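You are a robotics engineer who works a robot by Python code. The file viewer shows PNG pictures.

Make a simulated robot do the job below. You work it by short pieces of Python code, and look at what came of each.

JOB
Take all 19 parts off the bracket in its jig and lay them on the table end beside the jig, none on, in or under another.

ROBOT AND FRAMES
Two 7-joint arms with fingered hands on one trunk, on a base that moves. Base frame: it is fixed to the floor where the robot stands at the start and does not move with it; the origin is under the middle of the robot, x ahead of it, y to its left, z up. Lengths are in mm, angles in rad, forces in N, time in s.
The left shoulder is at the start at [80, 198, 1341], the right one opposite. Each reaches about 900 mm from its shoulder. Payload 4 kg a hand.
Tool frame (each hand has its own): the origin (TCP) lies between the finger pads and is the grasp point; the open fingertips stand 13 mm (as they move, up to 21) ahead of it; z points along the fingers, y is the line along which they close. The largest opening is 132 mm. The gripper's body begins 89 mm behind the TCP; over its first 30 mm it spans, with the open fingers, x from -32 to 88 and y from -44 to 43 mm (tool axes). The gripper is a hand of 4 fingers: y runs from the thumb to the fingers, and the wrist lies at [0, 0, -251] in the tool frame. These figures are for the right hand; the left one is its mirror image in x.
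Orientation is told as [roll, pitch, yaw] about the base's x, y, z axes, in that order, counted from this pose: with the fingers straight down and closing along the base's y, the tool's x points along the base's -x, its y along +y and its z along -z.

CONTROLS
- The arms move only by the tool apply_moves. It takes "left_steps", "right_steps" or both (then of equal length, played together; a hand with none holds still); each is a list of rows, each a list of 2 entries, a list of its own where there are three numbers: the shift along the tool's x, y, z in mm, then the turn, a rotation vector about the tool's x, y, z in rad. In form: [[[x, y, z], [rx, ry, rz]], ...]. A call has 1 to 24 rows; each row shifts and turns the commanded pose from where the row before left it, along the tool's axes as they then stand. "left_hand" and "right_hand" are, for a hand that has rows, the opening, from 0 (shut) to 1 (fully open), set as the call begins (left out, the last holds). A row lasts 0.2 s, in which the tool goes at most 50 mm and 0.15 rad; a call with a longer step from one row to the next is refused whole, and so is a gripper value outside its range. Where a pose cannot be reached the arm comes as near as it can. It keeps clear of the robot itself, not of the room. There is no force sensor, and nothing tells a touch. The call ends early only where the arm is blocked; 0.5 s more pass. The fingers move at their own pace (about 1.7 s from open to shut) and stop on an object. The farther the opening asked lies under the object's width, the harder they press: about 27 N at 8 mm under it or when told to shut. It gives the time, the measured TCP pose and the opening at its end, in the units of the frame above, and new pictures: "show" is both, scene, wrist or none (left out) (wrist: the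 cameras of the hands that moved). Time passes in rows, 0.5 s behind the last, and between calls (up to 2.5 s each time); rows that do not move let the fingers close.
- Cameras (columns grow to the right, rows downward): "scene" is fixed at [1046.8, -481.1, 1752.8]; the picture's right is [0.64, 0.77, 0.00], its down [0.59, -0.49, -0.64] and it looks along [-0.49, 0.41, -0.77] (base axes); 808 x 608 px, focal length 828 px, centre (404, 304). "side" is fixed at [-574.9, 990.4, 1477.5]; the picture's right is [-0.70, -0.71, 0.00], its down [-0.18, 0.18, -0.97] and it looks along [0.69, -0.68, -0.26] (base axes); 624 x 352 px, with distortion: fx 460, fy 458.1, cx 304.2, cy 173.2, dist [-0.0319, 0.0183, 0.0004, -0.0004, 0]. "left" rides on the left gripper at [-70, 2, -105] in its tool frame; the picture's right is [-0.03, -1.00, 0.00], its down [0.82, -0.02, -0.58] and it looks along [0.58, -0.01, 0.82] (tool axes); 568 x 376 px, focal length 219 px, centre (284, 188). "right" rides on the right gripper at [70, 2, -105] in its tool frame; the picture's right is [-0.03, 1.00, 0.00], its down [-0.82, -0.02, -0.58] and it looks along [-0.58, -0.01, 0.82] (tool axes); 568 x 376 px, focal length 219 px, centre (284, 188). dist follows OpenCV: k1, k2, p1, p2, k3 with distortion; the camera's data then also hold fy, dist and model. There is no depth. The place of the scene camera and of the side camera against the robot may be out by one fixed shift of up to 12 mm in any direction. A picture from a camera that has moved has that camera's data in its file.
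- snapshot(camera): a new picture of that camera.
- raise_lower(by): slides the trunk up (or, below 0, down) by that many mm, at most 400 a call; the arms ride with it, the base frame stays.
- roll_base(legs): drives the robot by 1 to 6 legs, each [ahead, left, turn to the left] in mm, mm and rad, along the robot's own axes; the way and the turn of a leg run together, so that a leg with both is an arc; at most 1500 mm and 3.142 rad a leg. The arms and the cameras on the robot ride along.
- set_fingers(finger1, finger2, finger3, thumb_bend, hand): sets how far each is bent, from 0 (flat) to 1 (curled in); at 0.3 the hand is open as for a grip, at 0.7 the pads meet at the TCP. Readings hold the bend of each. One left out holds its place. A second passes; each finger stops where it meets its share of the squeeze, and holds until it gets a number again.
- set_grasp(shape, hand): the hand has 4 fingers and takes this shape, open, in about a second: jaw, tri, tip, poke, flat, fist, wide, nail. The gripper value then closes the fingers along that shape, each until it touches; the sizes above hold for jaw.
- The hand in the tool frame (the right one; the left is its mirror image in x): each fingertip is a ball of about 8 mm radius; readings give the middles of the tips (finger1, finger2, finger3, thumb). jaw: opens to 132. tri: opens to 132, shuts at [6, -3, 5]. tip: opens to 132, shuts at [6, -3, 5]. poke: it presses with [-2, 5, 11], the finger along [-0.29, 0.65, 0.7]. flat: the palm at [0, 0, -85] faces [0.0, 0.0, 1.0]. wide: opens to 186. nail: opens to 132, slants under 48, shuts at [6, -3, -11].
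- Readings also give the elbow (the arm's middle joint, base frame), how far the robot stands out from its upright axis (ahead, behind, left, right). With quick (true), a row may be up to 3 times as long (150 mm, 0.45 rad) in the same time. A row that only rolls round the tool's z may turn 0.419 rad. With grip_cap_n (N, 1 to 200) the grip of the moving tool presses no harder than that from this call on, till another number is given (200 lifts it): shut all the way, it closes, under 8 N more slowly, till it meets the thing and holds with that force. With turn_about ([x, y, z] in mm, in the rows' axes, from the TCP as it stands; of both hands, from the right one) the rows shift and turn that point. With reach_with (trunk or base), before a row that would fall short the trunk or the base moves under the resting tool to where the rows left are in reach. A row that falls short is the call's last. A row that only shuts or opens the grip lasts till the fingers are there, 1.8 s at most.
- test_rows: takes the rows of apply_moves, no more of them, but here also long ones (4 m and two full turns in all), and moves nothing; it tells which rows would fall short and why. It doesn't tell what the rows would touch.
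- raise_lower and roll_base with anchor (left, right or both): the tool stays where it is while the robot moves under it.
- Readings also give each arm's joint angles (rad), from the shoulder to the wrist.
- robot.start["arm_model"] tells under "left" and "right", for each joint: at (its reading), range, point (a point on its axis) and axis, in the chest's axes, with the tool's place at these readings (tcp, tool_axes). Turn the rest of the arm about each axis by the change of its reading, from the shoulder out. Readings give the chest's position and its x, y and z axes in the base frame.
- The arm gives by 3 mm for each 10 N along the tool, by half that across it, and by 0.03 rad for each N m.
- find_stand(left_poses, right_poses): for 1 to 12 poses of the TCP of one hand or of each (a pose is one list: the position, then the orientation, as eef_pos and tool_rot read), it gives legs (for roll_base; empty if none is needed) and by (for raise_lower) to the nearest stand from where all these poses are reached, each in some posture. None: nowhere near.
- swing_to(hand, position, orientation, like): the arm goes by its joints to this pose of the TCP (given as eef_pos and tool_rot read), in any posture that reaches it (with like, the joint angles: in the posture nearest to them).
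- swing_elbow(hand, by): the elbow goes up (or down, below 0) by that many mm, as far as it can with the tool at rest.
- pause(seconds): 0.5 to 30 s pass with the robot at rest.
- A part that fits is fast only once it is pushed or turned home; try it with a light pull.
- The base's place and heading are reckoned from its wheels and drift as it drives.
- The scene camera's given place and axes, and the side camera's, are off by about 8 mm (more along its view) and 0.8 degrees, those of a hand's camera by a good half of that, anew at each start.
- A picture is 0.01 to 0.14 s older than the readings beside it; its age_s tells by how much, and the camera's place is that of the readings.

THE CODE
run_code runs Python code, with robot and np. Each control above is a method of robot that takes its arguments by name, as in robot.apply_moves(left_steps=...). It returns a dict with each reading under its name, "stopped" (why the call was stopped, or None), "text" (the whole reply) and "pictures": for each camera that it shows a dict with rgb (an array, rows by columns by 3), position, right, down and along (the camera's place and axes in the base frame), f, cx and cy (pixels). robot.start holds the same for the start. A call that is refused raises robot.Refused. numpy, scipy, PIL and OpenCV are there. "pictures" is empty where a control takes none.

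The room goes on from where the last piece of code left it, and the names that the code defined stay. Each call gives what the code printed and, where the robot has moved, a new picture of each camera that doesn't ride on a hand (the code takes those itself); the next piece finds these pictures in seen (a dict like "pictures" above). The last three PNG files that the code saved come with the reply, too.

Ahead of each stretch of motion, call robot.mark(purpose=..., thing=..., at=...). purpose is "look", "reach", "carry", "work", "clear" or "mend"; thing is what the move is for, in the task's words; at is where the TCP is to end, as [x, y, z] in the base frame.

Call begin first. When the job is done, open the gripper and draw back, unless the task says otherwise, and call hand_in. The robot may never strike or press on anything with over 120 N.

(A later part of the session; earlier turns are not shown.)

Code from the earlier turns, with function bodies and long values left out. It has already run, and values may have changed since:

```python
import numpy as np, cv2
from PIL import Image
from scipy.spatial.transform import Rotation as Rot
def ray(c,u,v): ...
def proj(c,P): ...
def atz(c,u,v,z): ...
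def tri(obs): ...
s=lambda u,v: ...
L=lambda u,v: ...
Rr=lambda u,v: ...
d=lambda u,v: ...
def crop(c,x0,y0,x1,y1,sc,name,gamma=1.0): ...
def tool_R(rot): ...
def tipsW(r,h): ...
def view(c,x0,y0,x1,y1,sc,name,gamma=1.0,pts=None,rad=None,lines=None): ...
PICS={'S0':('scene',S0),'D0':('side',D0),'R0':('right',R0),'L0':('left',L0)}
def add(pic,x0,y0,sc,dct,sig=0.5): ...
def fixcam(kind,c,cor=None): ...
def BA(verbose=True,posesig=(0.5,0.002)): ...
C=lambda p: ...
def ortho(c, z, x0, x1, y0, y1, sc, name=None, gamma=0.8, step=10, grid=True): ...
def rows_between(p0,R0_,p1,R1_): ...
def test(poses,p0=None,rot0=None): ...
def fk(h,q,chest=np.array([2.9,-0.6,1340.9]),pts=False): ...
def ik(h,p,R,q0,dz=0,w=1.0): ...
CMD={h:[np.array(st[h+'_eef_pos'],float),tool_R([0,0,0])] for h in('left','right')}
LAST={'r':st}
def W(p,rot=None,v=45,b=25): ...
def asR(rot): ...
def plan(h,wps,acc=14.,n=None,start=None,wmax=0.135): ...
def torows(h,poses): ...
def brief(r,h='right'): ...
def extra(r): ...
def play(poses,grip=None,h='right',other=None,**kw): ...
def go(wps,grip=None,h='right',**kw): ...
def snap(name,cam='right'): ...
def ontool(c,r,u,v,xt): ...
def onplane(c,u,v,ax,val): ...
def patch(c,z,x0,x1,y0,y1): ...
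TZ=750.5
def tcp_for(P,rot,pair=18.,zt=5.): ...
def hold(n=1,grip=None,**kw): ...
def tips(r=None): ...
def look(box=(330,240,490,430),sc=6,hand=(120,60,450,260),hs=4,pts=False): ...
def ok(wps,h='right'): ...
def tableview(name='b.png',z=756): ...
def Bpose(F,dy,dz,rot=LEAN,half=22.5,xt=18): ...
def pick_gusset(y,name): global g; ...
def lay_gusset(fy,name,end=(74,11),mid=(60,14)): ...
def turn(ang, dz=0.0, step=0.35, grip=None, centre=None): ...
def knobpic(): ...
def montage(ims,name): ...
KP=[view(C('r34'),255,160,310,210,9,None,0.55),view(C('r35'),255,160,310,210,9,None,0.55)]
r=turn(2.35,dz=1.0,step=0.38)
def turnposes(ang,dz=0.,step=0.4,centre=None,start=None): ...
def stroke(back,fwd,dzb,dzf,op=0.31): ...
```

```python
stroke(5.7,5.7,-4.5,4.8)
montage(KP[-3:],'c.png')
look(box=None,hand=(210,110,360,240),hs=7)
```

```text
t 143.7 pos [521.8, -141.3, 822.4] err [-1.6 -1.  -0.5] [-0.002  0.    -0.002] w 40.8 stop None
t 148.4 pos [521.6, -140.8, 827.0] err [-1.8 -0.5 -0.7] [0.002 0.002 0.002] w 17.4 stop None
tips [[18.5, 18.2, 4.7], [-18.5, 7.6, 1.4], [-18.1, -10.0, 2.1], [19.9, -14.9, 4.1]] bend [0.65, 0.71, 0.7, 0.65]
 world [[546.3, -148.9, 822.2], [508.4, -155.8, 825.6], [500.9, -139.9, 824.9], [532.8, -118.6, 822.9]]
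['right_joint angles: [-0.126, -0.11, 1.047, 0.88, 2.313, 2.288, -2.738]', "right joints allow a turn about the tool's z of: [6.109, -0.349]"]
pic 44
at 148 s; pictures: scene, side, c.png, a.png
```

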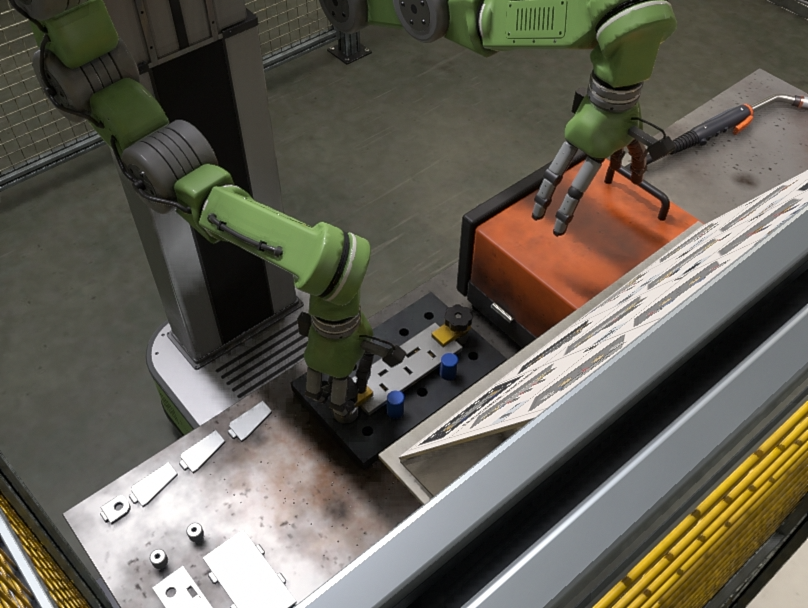

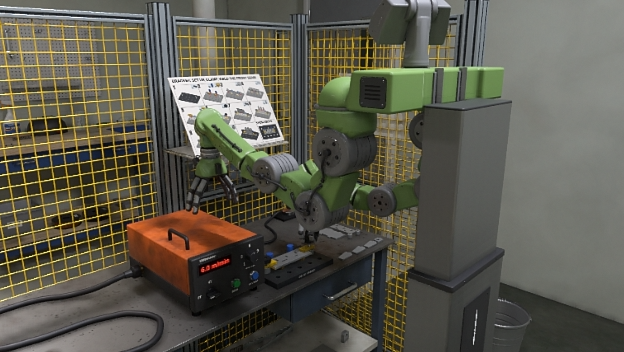

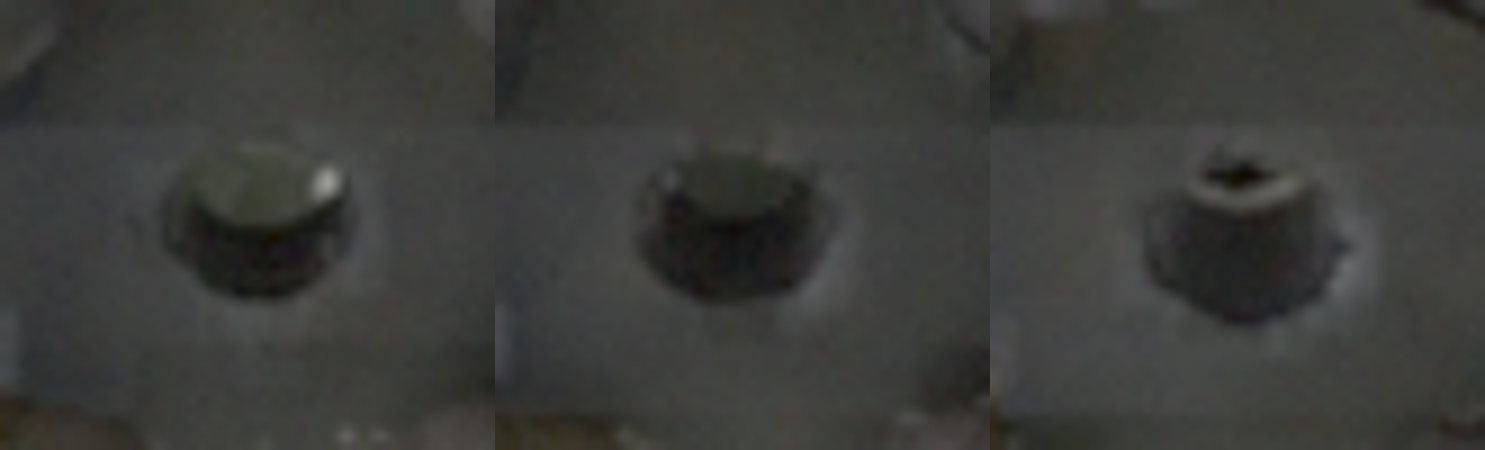

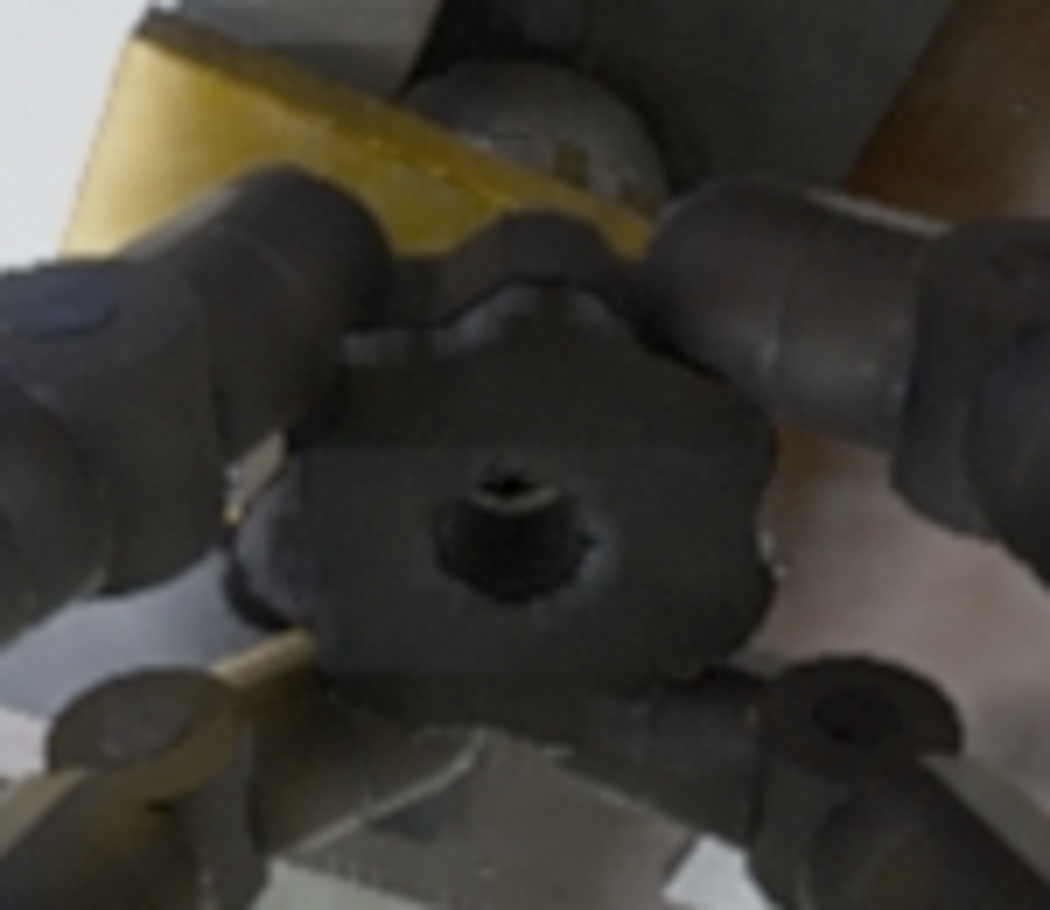

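```python
robot.mark(purpose='work',thing='right knob: lift it off the stud',at=(CMD['right'][0]+[0,0,6]).tolist())
go([W(CMD['right'][0]+[-0.7,0,6],v=3)]);tips();KP.append(knobpic())
montage(KP[-3:],'c.png')
look(box=(290,330,420,450),sc=8,hand=(210,110,360,240),hs=7)
```

```text
t 150.3 pos [520.1, -141.2, 832.7] err [-2.6 -0.9 -1. ] [0.005 0.001 0.   ] w 16.8 stop None
tips [[18.3, 17.6, 4.1], [-18.4, 9.2, 2.8], [-17.4, -9.9, 3.5], [19.9, -14.9, 4.1]] bend [0.65, 0.71, 0.7, 0.65]
 world [[544.3, -148.9, 828.5], [507.7, -157.6, 829.8], [500.1, -140.0, 829.2], [531.3, -119.0, 828.7]]
pic 46
at 150 s; pictures: scene, side, c.png, a.png, b.png
```

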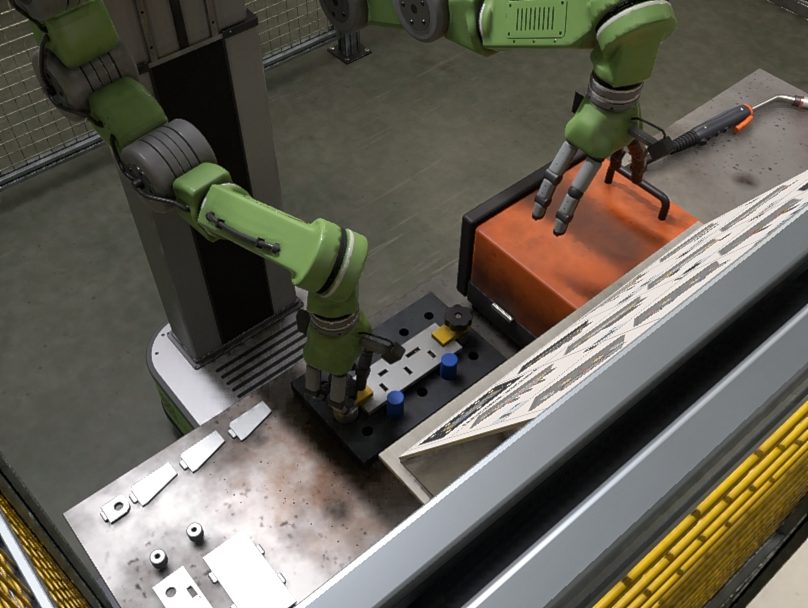

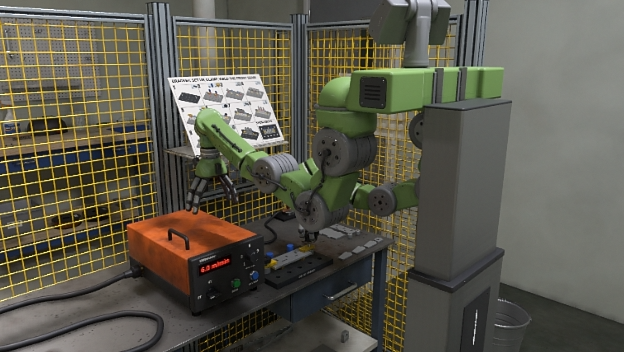

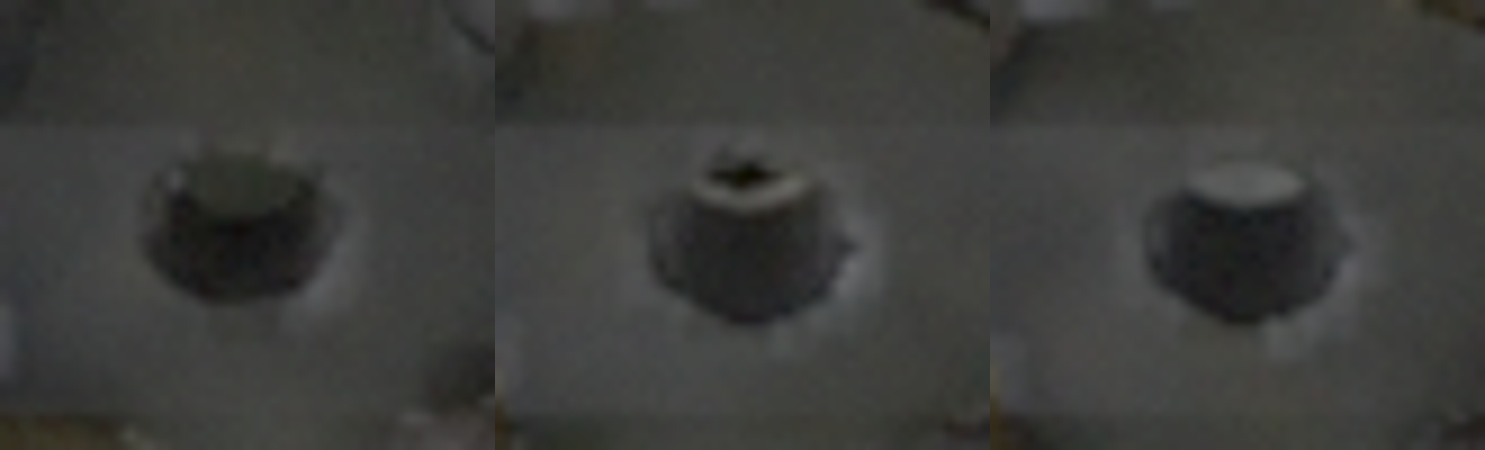

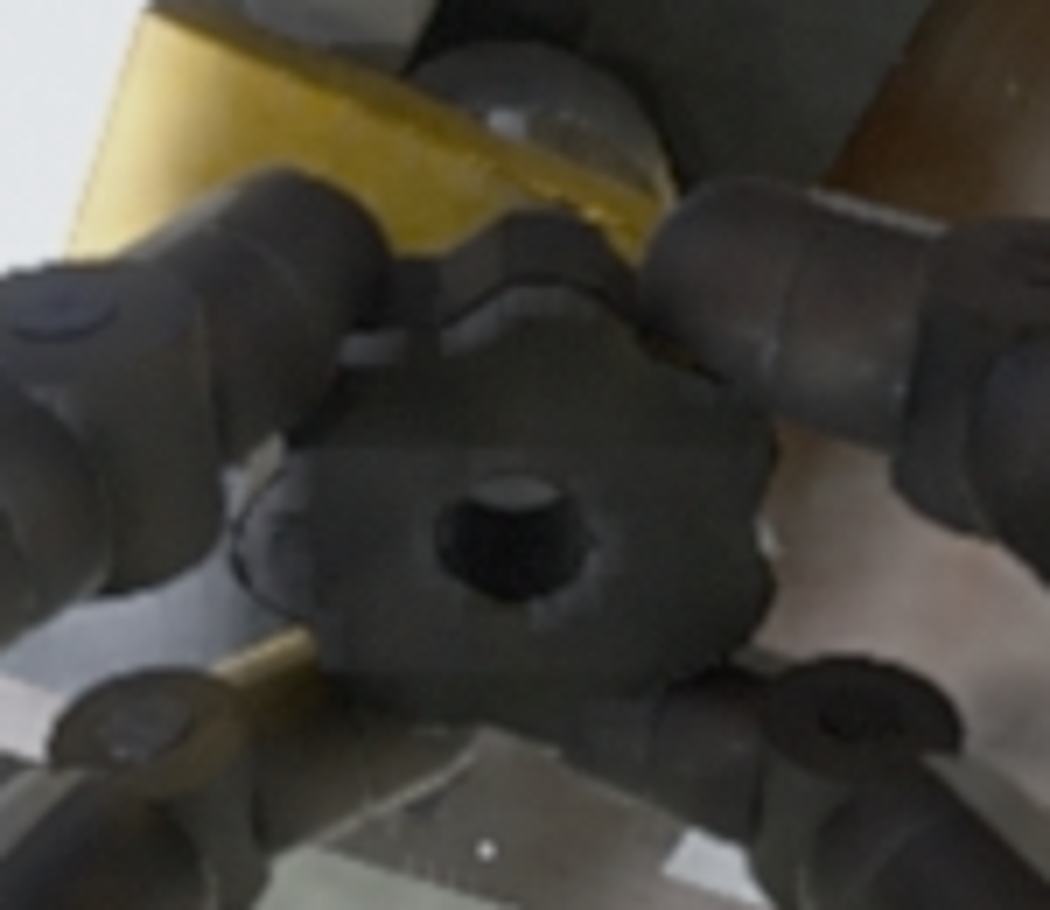

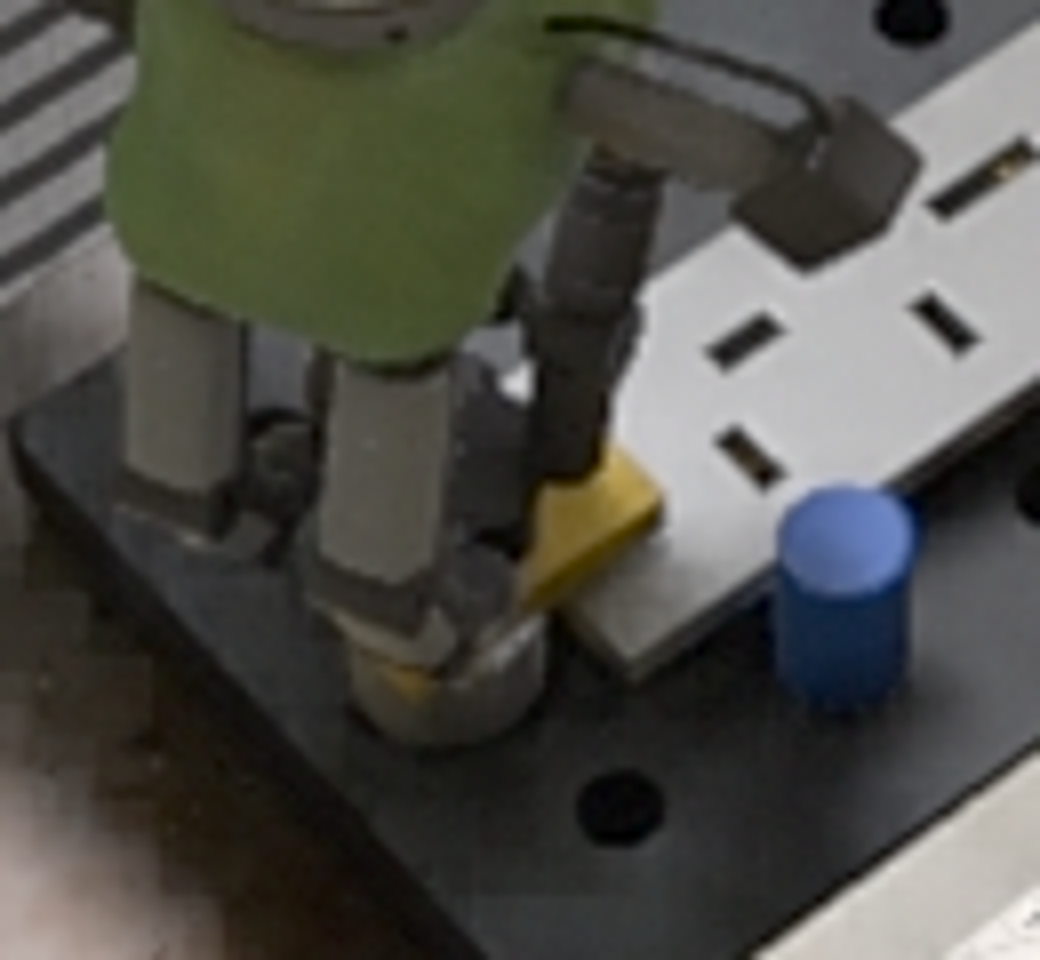

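```python
def yawof(): 
    R=CMD['right'][1];return np.arctan2(-R[1,0],-R[0,0])
def Yw(a): return [0,0,a]
p0=CMD['right'][0].copy();y0=yawof()%(2*np.pi);print(y0)
p=np.array([491,-447,TZ+16.6])
robot.mark(purpose='carry',thing='right knob',at=p.tolist())
ps=plan('right',[W(p0+[0,0,12],Yw(y0),v=6,b=0),W(p0+[0,-3,26],Yw(y0-0.1),v=14,b=10),W([505,-280,845],Yw(1.7),v=40,b=60),W(p+[0,0,42],Yw(0),v=40,b=16),W(p,Yw(0),v=8)],wmax=0.33)
print(len(ps));play(ps);tips()
look(box=None);Image.open('a.png').save('c.png')
robot.mark(purpose='clear',thing='right knob',at=(p+[0,0,35]).tolist())
hold(1,grip=0.3);tips()
look(box=None)
```

```text
3.600000000000001
21
Traceback (most recent call last):
  File "code46", line 9, in <module>
    print(len(ps));play(ps);tips()
                   ~~~~^^^^
  File "code10", line 49, in play
    r=robot.apply_moves(**a,**kw);LAST['r']=r
Refused: row 5 steps farther than a row can; nothing moved
at 150 s; pictures: scene, side
```

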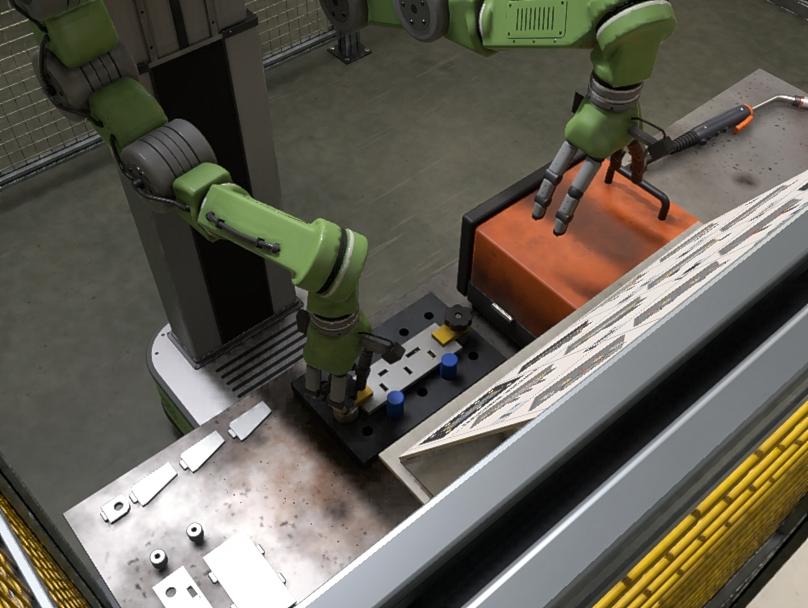

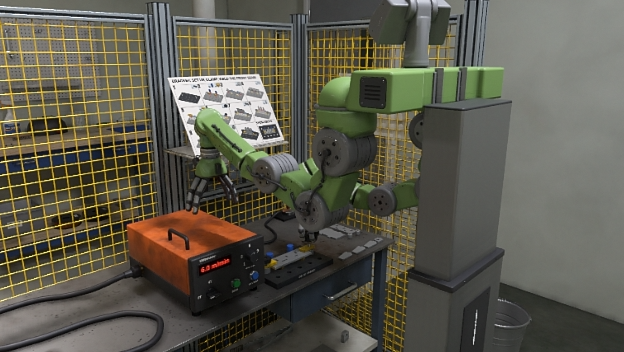

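```python
for ye in (3.1,2.95,2.8):
    wp=[W(p0+[0,0,12],Yw(y0),v=6,b=0),W(p0+[0,-3,26],Yw(y0-0.03),v=14,b=10),W([505,-280,845],Yw(3.2),v=45,b=60),W(p+[0,0,42],Yw(ye),v=45,b=16),W(p,Yw(ye),v=8)]
    if ok(wp): break
else: raise SystemExit
print(ye)
robot.mark(purpose='carry',thing='right knob',at=p.tolist())
r=go(wp);tips();print(r['right_joint angles'])
look(box=None);Image.open('a.png').save('c.png')
robot.mark(purpose='clear',thing='right knob',at=(p+[0,0,35]).tolist())
hold(1,grip=0.29);tips()
look(box=None)
```

```text
every row is in reach
3.1
t 154.2 pos [490.8, -449.1, 768.2] err [-0.2 -2.1  1.1] [-0.002  0.002  0.002] w 16.8 stop None
tips [[17.9, 16.6, 4.6], [-18.4, 9.2, 2.8], [-18.0, -9.3, 3.2], [18.2, -14.5, 3.6]] bend [0.65, 0.7, 0.7, 0.65]
 world [[508.0, -466.4, 763.6], [472.0, -457.6, 765.5], [473.2, -439.1, 765.0], [509.6, -435.3, 764.5]]
[0.552, 0.108, 0.789, 0.757, 2.461, 2.033, -2.761]
pic 47
t 155.7 pos [489.2, -447.7, 765.6] err [-1.8 -0.7 -1.5] [-0.002  0.004  0.002] w 38.8 stop None
tips [[18.5, 28.6, 4.9], [-17.6, 27.6, 5.1], [-17.4, -26.9, 5.1], [18.1, -28.0, 5.2]] bend [0.58, 0.58, 0.58, 0.58]
 world [[506.5, -477.0, 760.7], [470.5, -474.6, 760.6], [472.9, -420.1, 760.5], [508.4, -420.4, 760.3]]
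pic 48
at 156 s; pictures: scene, side, c.png, a.png
```

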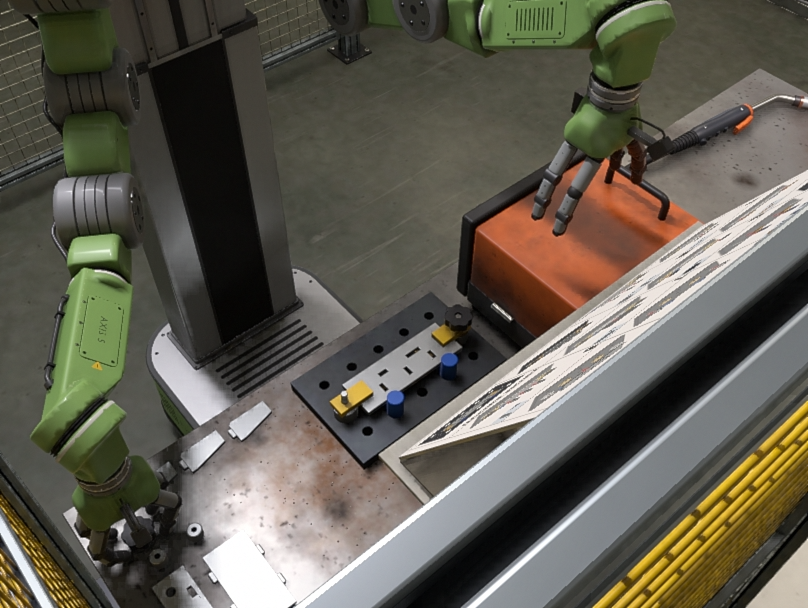

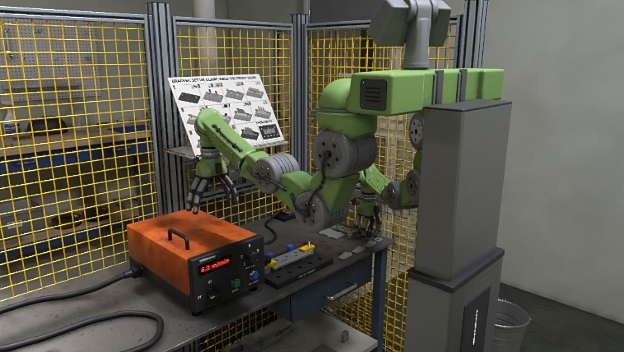

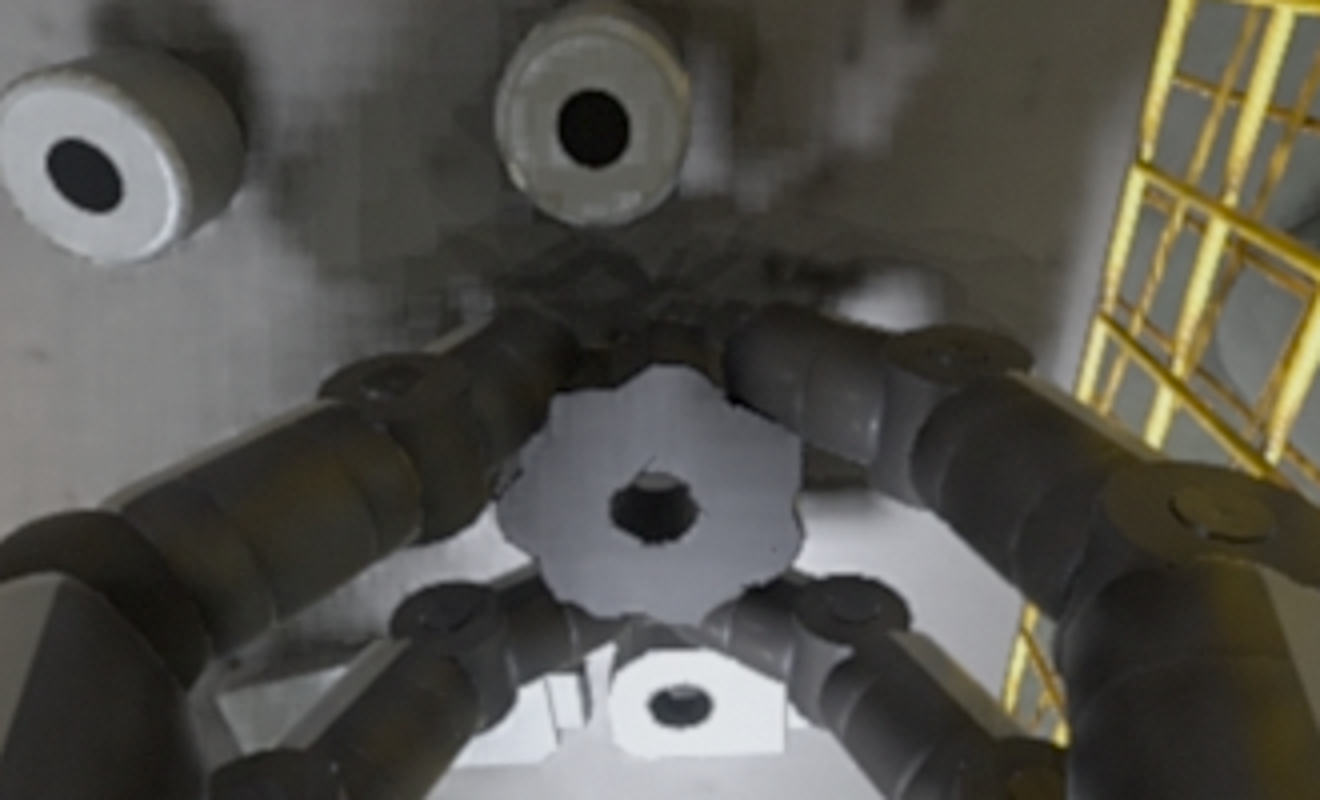

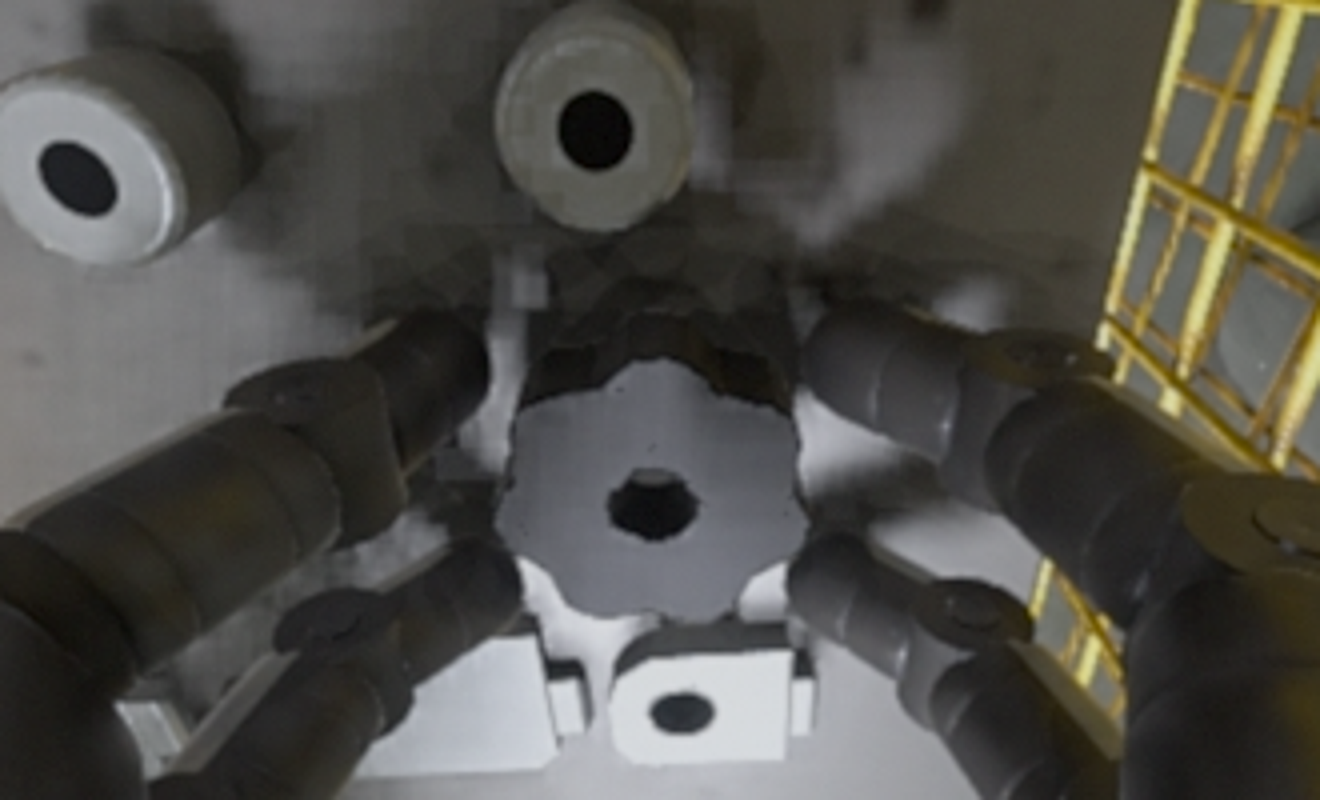

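```python
def ontool2(c,pos,rot,u,v,ax,val):
    o,d_=ray(c,u,v);R=asR(rot);o=R.T@(o-np.array(pos));d_=R.T@d_
    return (o+d_*(val-o[ax])/d_[ax]).round(1)
for X,Y,yy in((40,62,-7),(47,120,7),(72,236,7),(165,215,7),(160,35,-7)):
    print('block',ontool2(C('s33'),[522.5,-141.3,819.8],Yw(-2.0),290+X/8,330+Y/8,1,yy))
cL=C('L0');print(cL['position'].round(1))
view(cL,262,0,300,230,5,'c.png',0.7,lines=[[[460,127,z],[800,127,z]] for z in(938,)]+[[[460,y,790],[800,y,790]] for y in(122,)])
view(C('r13'),190,200,380,376,6,'a.png',0.6,lines=[[[464,127,770],[464,127,938]],[[464,127,770],[640,127,770]],[[464,127,820],[640,127,820]]])
view(C('s48') if 's48' in PICS else LAST['cs'],430,190,560,370,7,'b.png',0.6,lines=[[[464,127,770],[464,127,938],[640,127,938]],[[464,127,770],[640,127,770]],[[464,127,820],[640,127,820]]])
print('base lower corner',tri([(C('S0'),450+110/6,130+1010/6),(C('r13'),838/2.6,622/2.6)]))
print('frame low',tri([(C('S0'),450+45/6,130+950/6),(C('r13'),873/2.6,620/2.6)]))
print('latch',tri([(C('S0'),450+255/6,130+1052/6),(C('r13'),716/2.6,680/2.6),(C('r11'),120+1172/4,60+415/4)][:2]))
```

```text
block [ -52.1   -7.  -132.6]
block [ -53.3    7.  -136.2]
block [ -52.3    7.  -105.9]
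block [ -37.6    7.  -106.1]
block [ -33.3   -7.  -132.9]
[ 690.8  119.3 1171.9]
base lower corner (array([476.6, 137. , 771.5]), [3.4, 3.4])
frame low (array([457.3, 131.4, 778.2]), [0.6, 0.6])
latch (array([540.3, 122.5, 820.8]), [1.2, 1.2])
at 156 s; pictures: c.png, a.png, b.png
```

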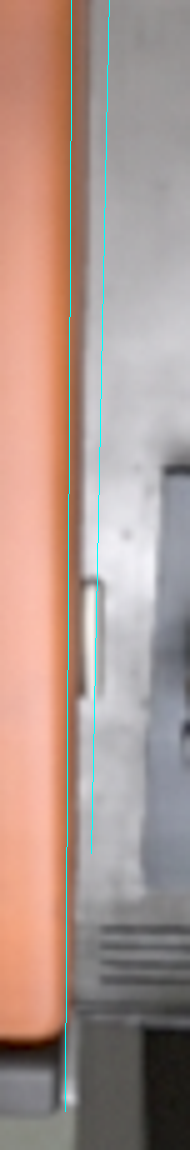

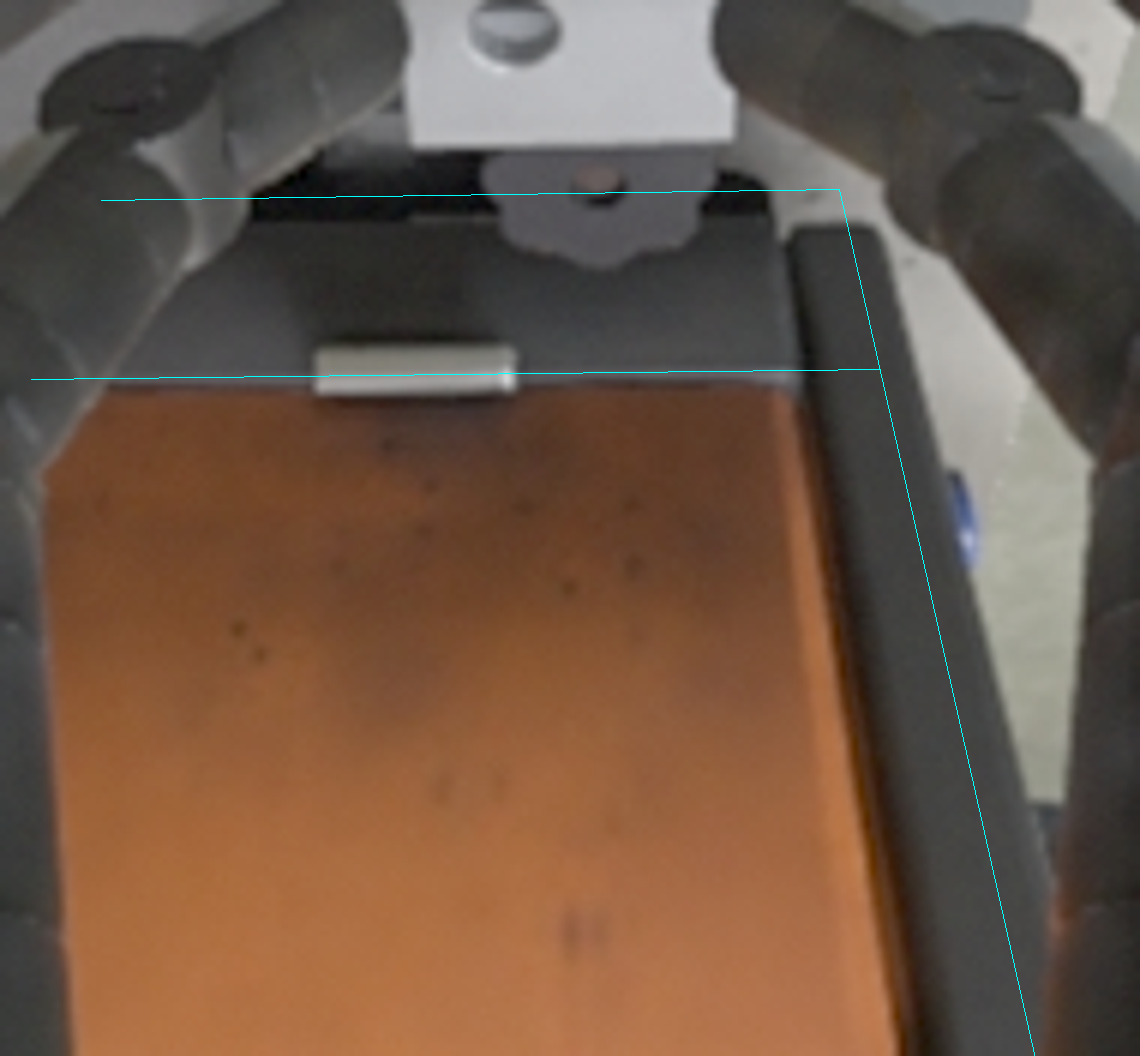

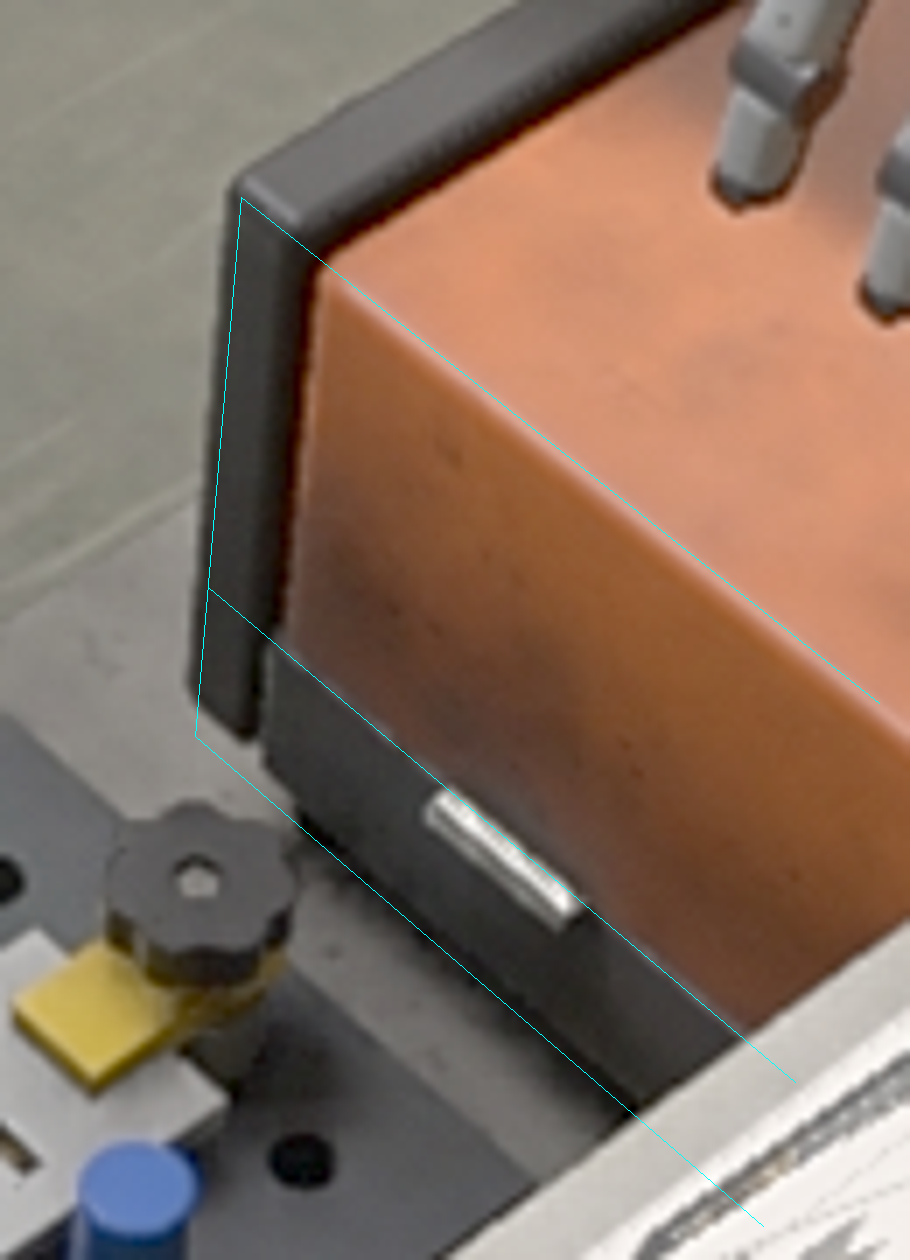

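```python
K2=np.array([522.7,69.9,813.3]);KR=lambda a:[0,-0.12,a];ya=np.radians(58)
g=tcp_for(K2,KR(ya),pair=0);p0=CMD['right'][0]
wp=[W(p0+[0,0,48],Yw(3.08),v=25,b=18),W([510,-190,868],[0,-0.04,2.0],b=90),W([521,10,868],KR(1.15),b=35),W(g+[0,0,28],KR(ya))]
if ok(wp):
    robot.mark(purpose='reach',thing='left knob',at=g.tolist())
    go(wp,grip=0.29);tips()
    look(box=(390,230,520,380),sc=8,hand=(60,60,510,376),hs=3,pts=True)
    view(snap('tmp','left'),230,60,450,280,5,'c.png',0.8)
```

```text
every row is in reach
t 160.2 pos [521.2, 69.2, 846.3] err [-1.2 -0.2  0. ] [-0.001 -0.     0.002] w 37.9 stop None
tips [[18.7, 27.0, 5.2], [-18.0, 27.0, 5.1], [-17.4, -26.9, 5.1], [18.1, -28.0, 5.2]] bend [0.58, 0.58, 0.58, 0.59]
 world [[488.8, 68.2, 838.9], [508.0, 99.2, 843.3], [553.5, 70.2, 843.3], [535.8, 39.7, 839.0]]
pic 49
at 160 s; pictures: scene, side, a.png, b.png, c.png
```

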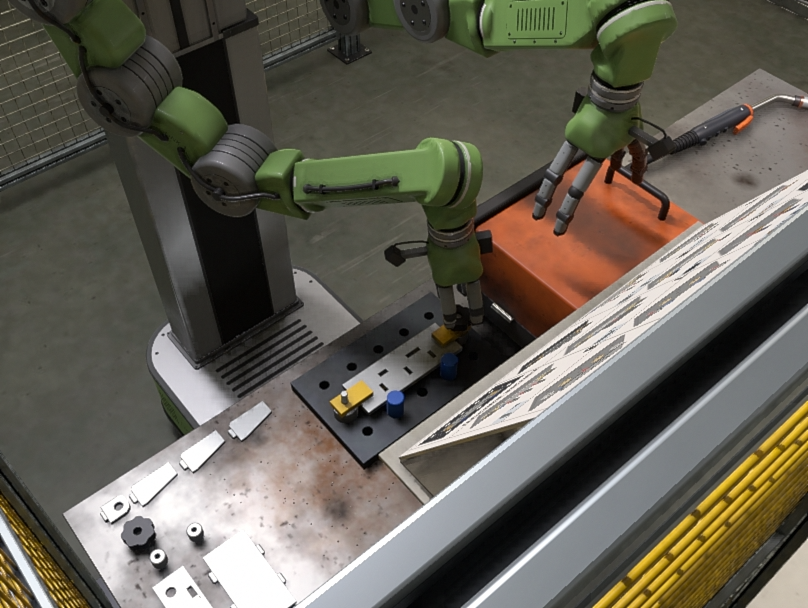

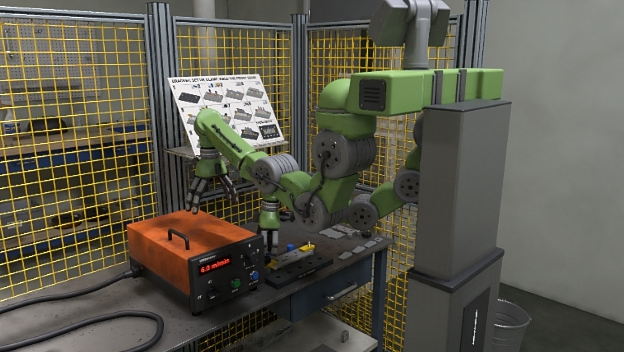

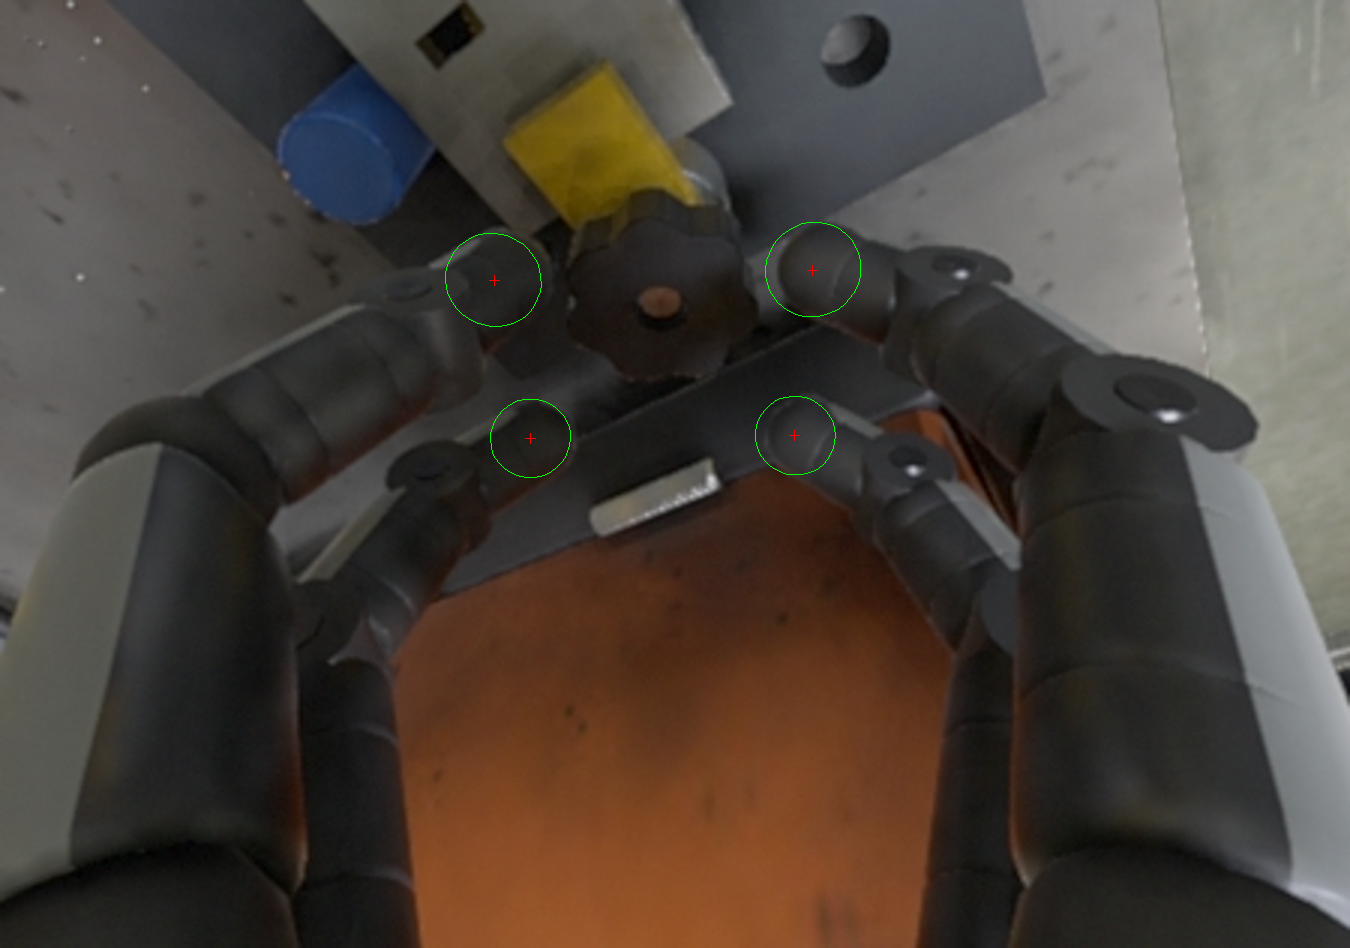

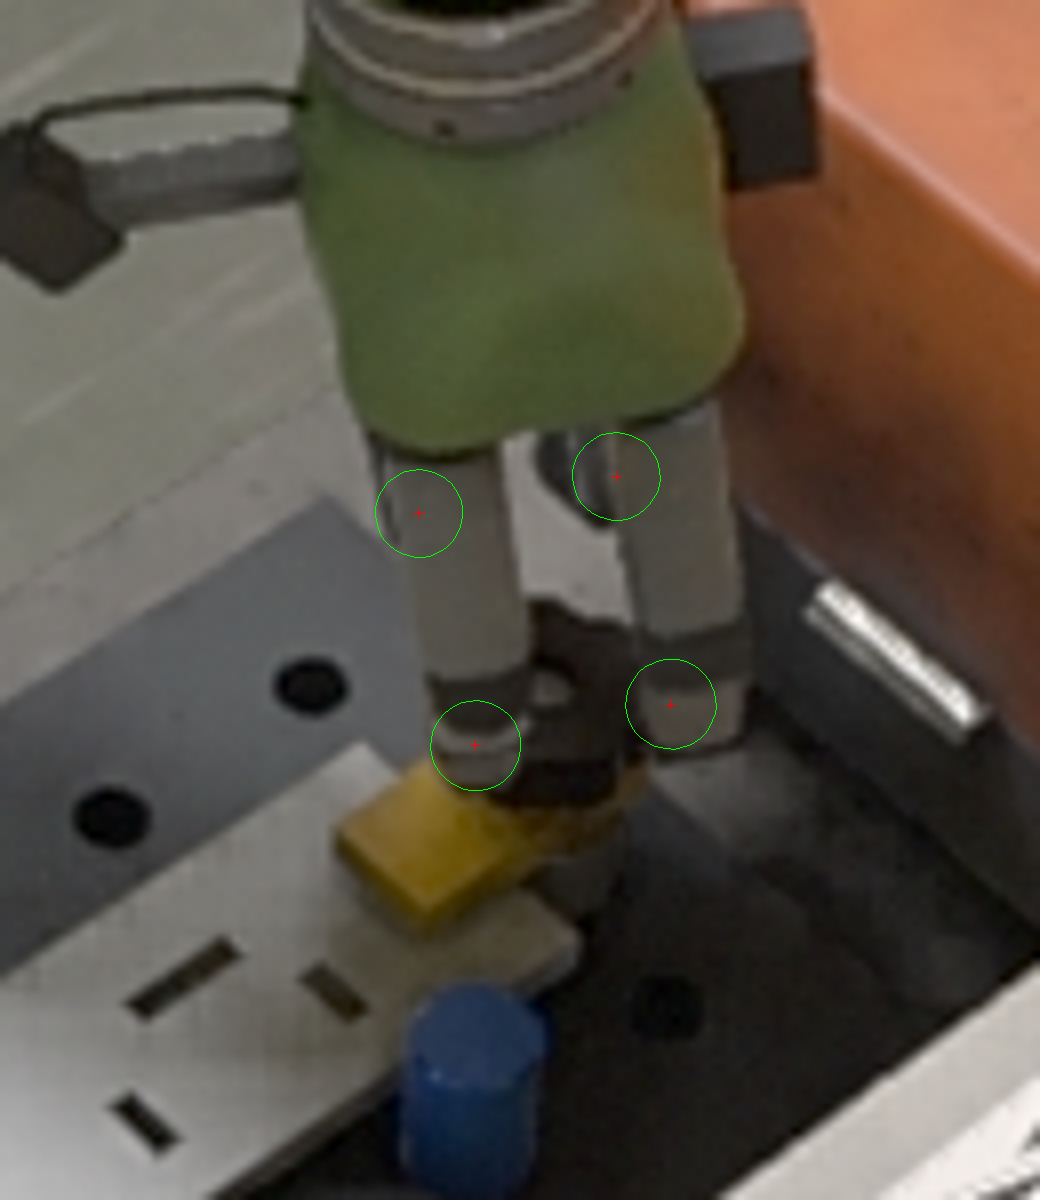

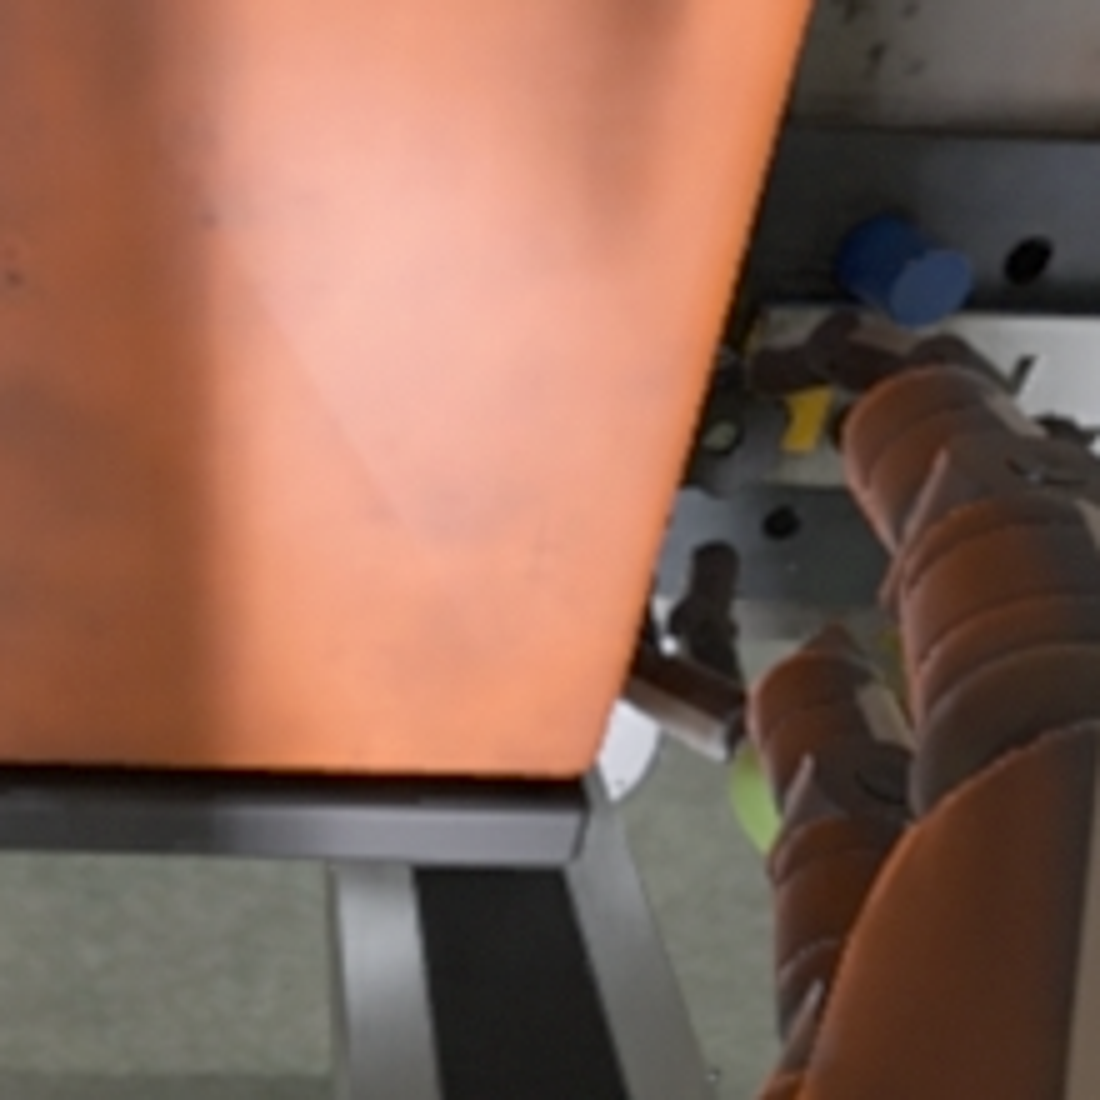

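```python
print(atz(LAST['cr'],60+661/3,60+307/3,821).round(1))
go([W(g+[0,0,12],v=16,b=0),W(g,v=8)])
hold(2,grip=0);tips();look(box=None,hand=(210,110,360,240),hs=7);Image.open('a.png').save('c.png')
robot.mark(purpose='work',thing='left knob: loosen it',at=g.tolist())
play(turnposes(np.radians(64),0.3,step=0.145,centre=K2));tips()
look(box=(390,230,520,380),sc=8,hand=(210,110,360,240),hs=7)
```

```text
[522.1  70.7 821. ]
t 161.4 pos [521.8, 68.3, 818.4] err [-0.6 -1.1  0.1] [ 0.    -0.001  0.002] w 37.9 stop None
t 163.1 pos [522.2, 68.8, 816.7] err [-0.2 -0.6 -1.6] [-0.002  0.     0.004] w 17.0 stop None
tips [[18.1, 12.3, 3.8], [-18.1, 15.8, 3.4], [-18.9, -16.7, 4.0], [19.0, -13.7, 3.8]] bend [0.67, 0.66, 0.65, 0.65]
 world [[502.5, 60.4, 810.8], [518.5, 92.7, 815.4], [546.5, 76.4, 815.0], [524.1, 45.9, 810.7]]
pic 50
t 165.4 pos [522.8, 67.8, 817.5] err [-0.2 -1.6 -1.1] [-0.003  0.003 -0.002] w 16.3 stop None
tips [[18.1, 12.3, 3.8], [-17.3, 13.9, 3.7], [-17.7, -15.8, 3.4], [19.0, -13.7, 3.8]] bend [0.67, 0.67, 0.65, 0.65]
 world [[521.6, 46.4, 811.6], [501.7, 75.4, 815.9], [526.7, 91.4, 816.2], [544.1, 59.4, 811.4]]
pic 51
at 165 s; pictures: scene, side, c.png, a.png, b.png
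```

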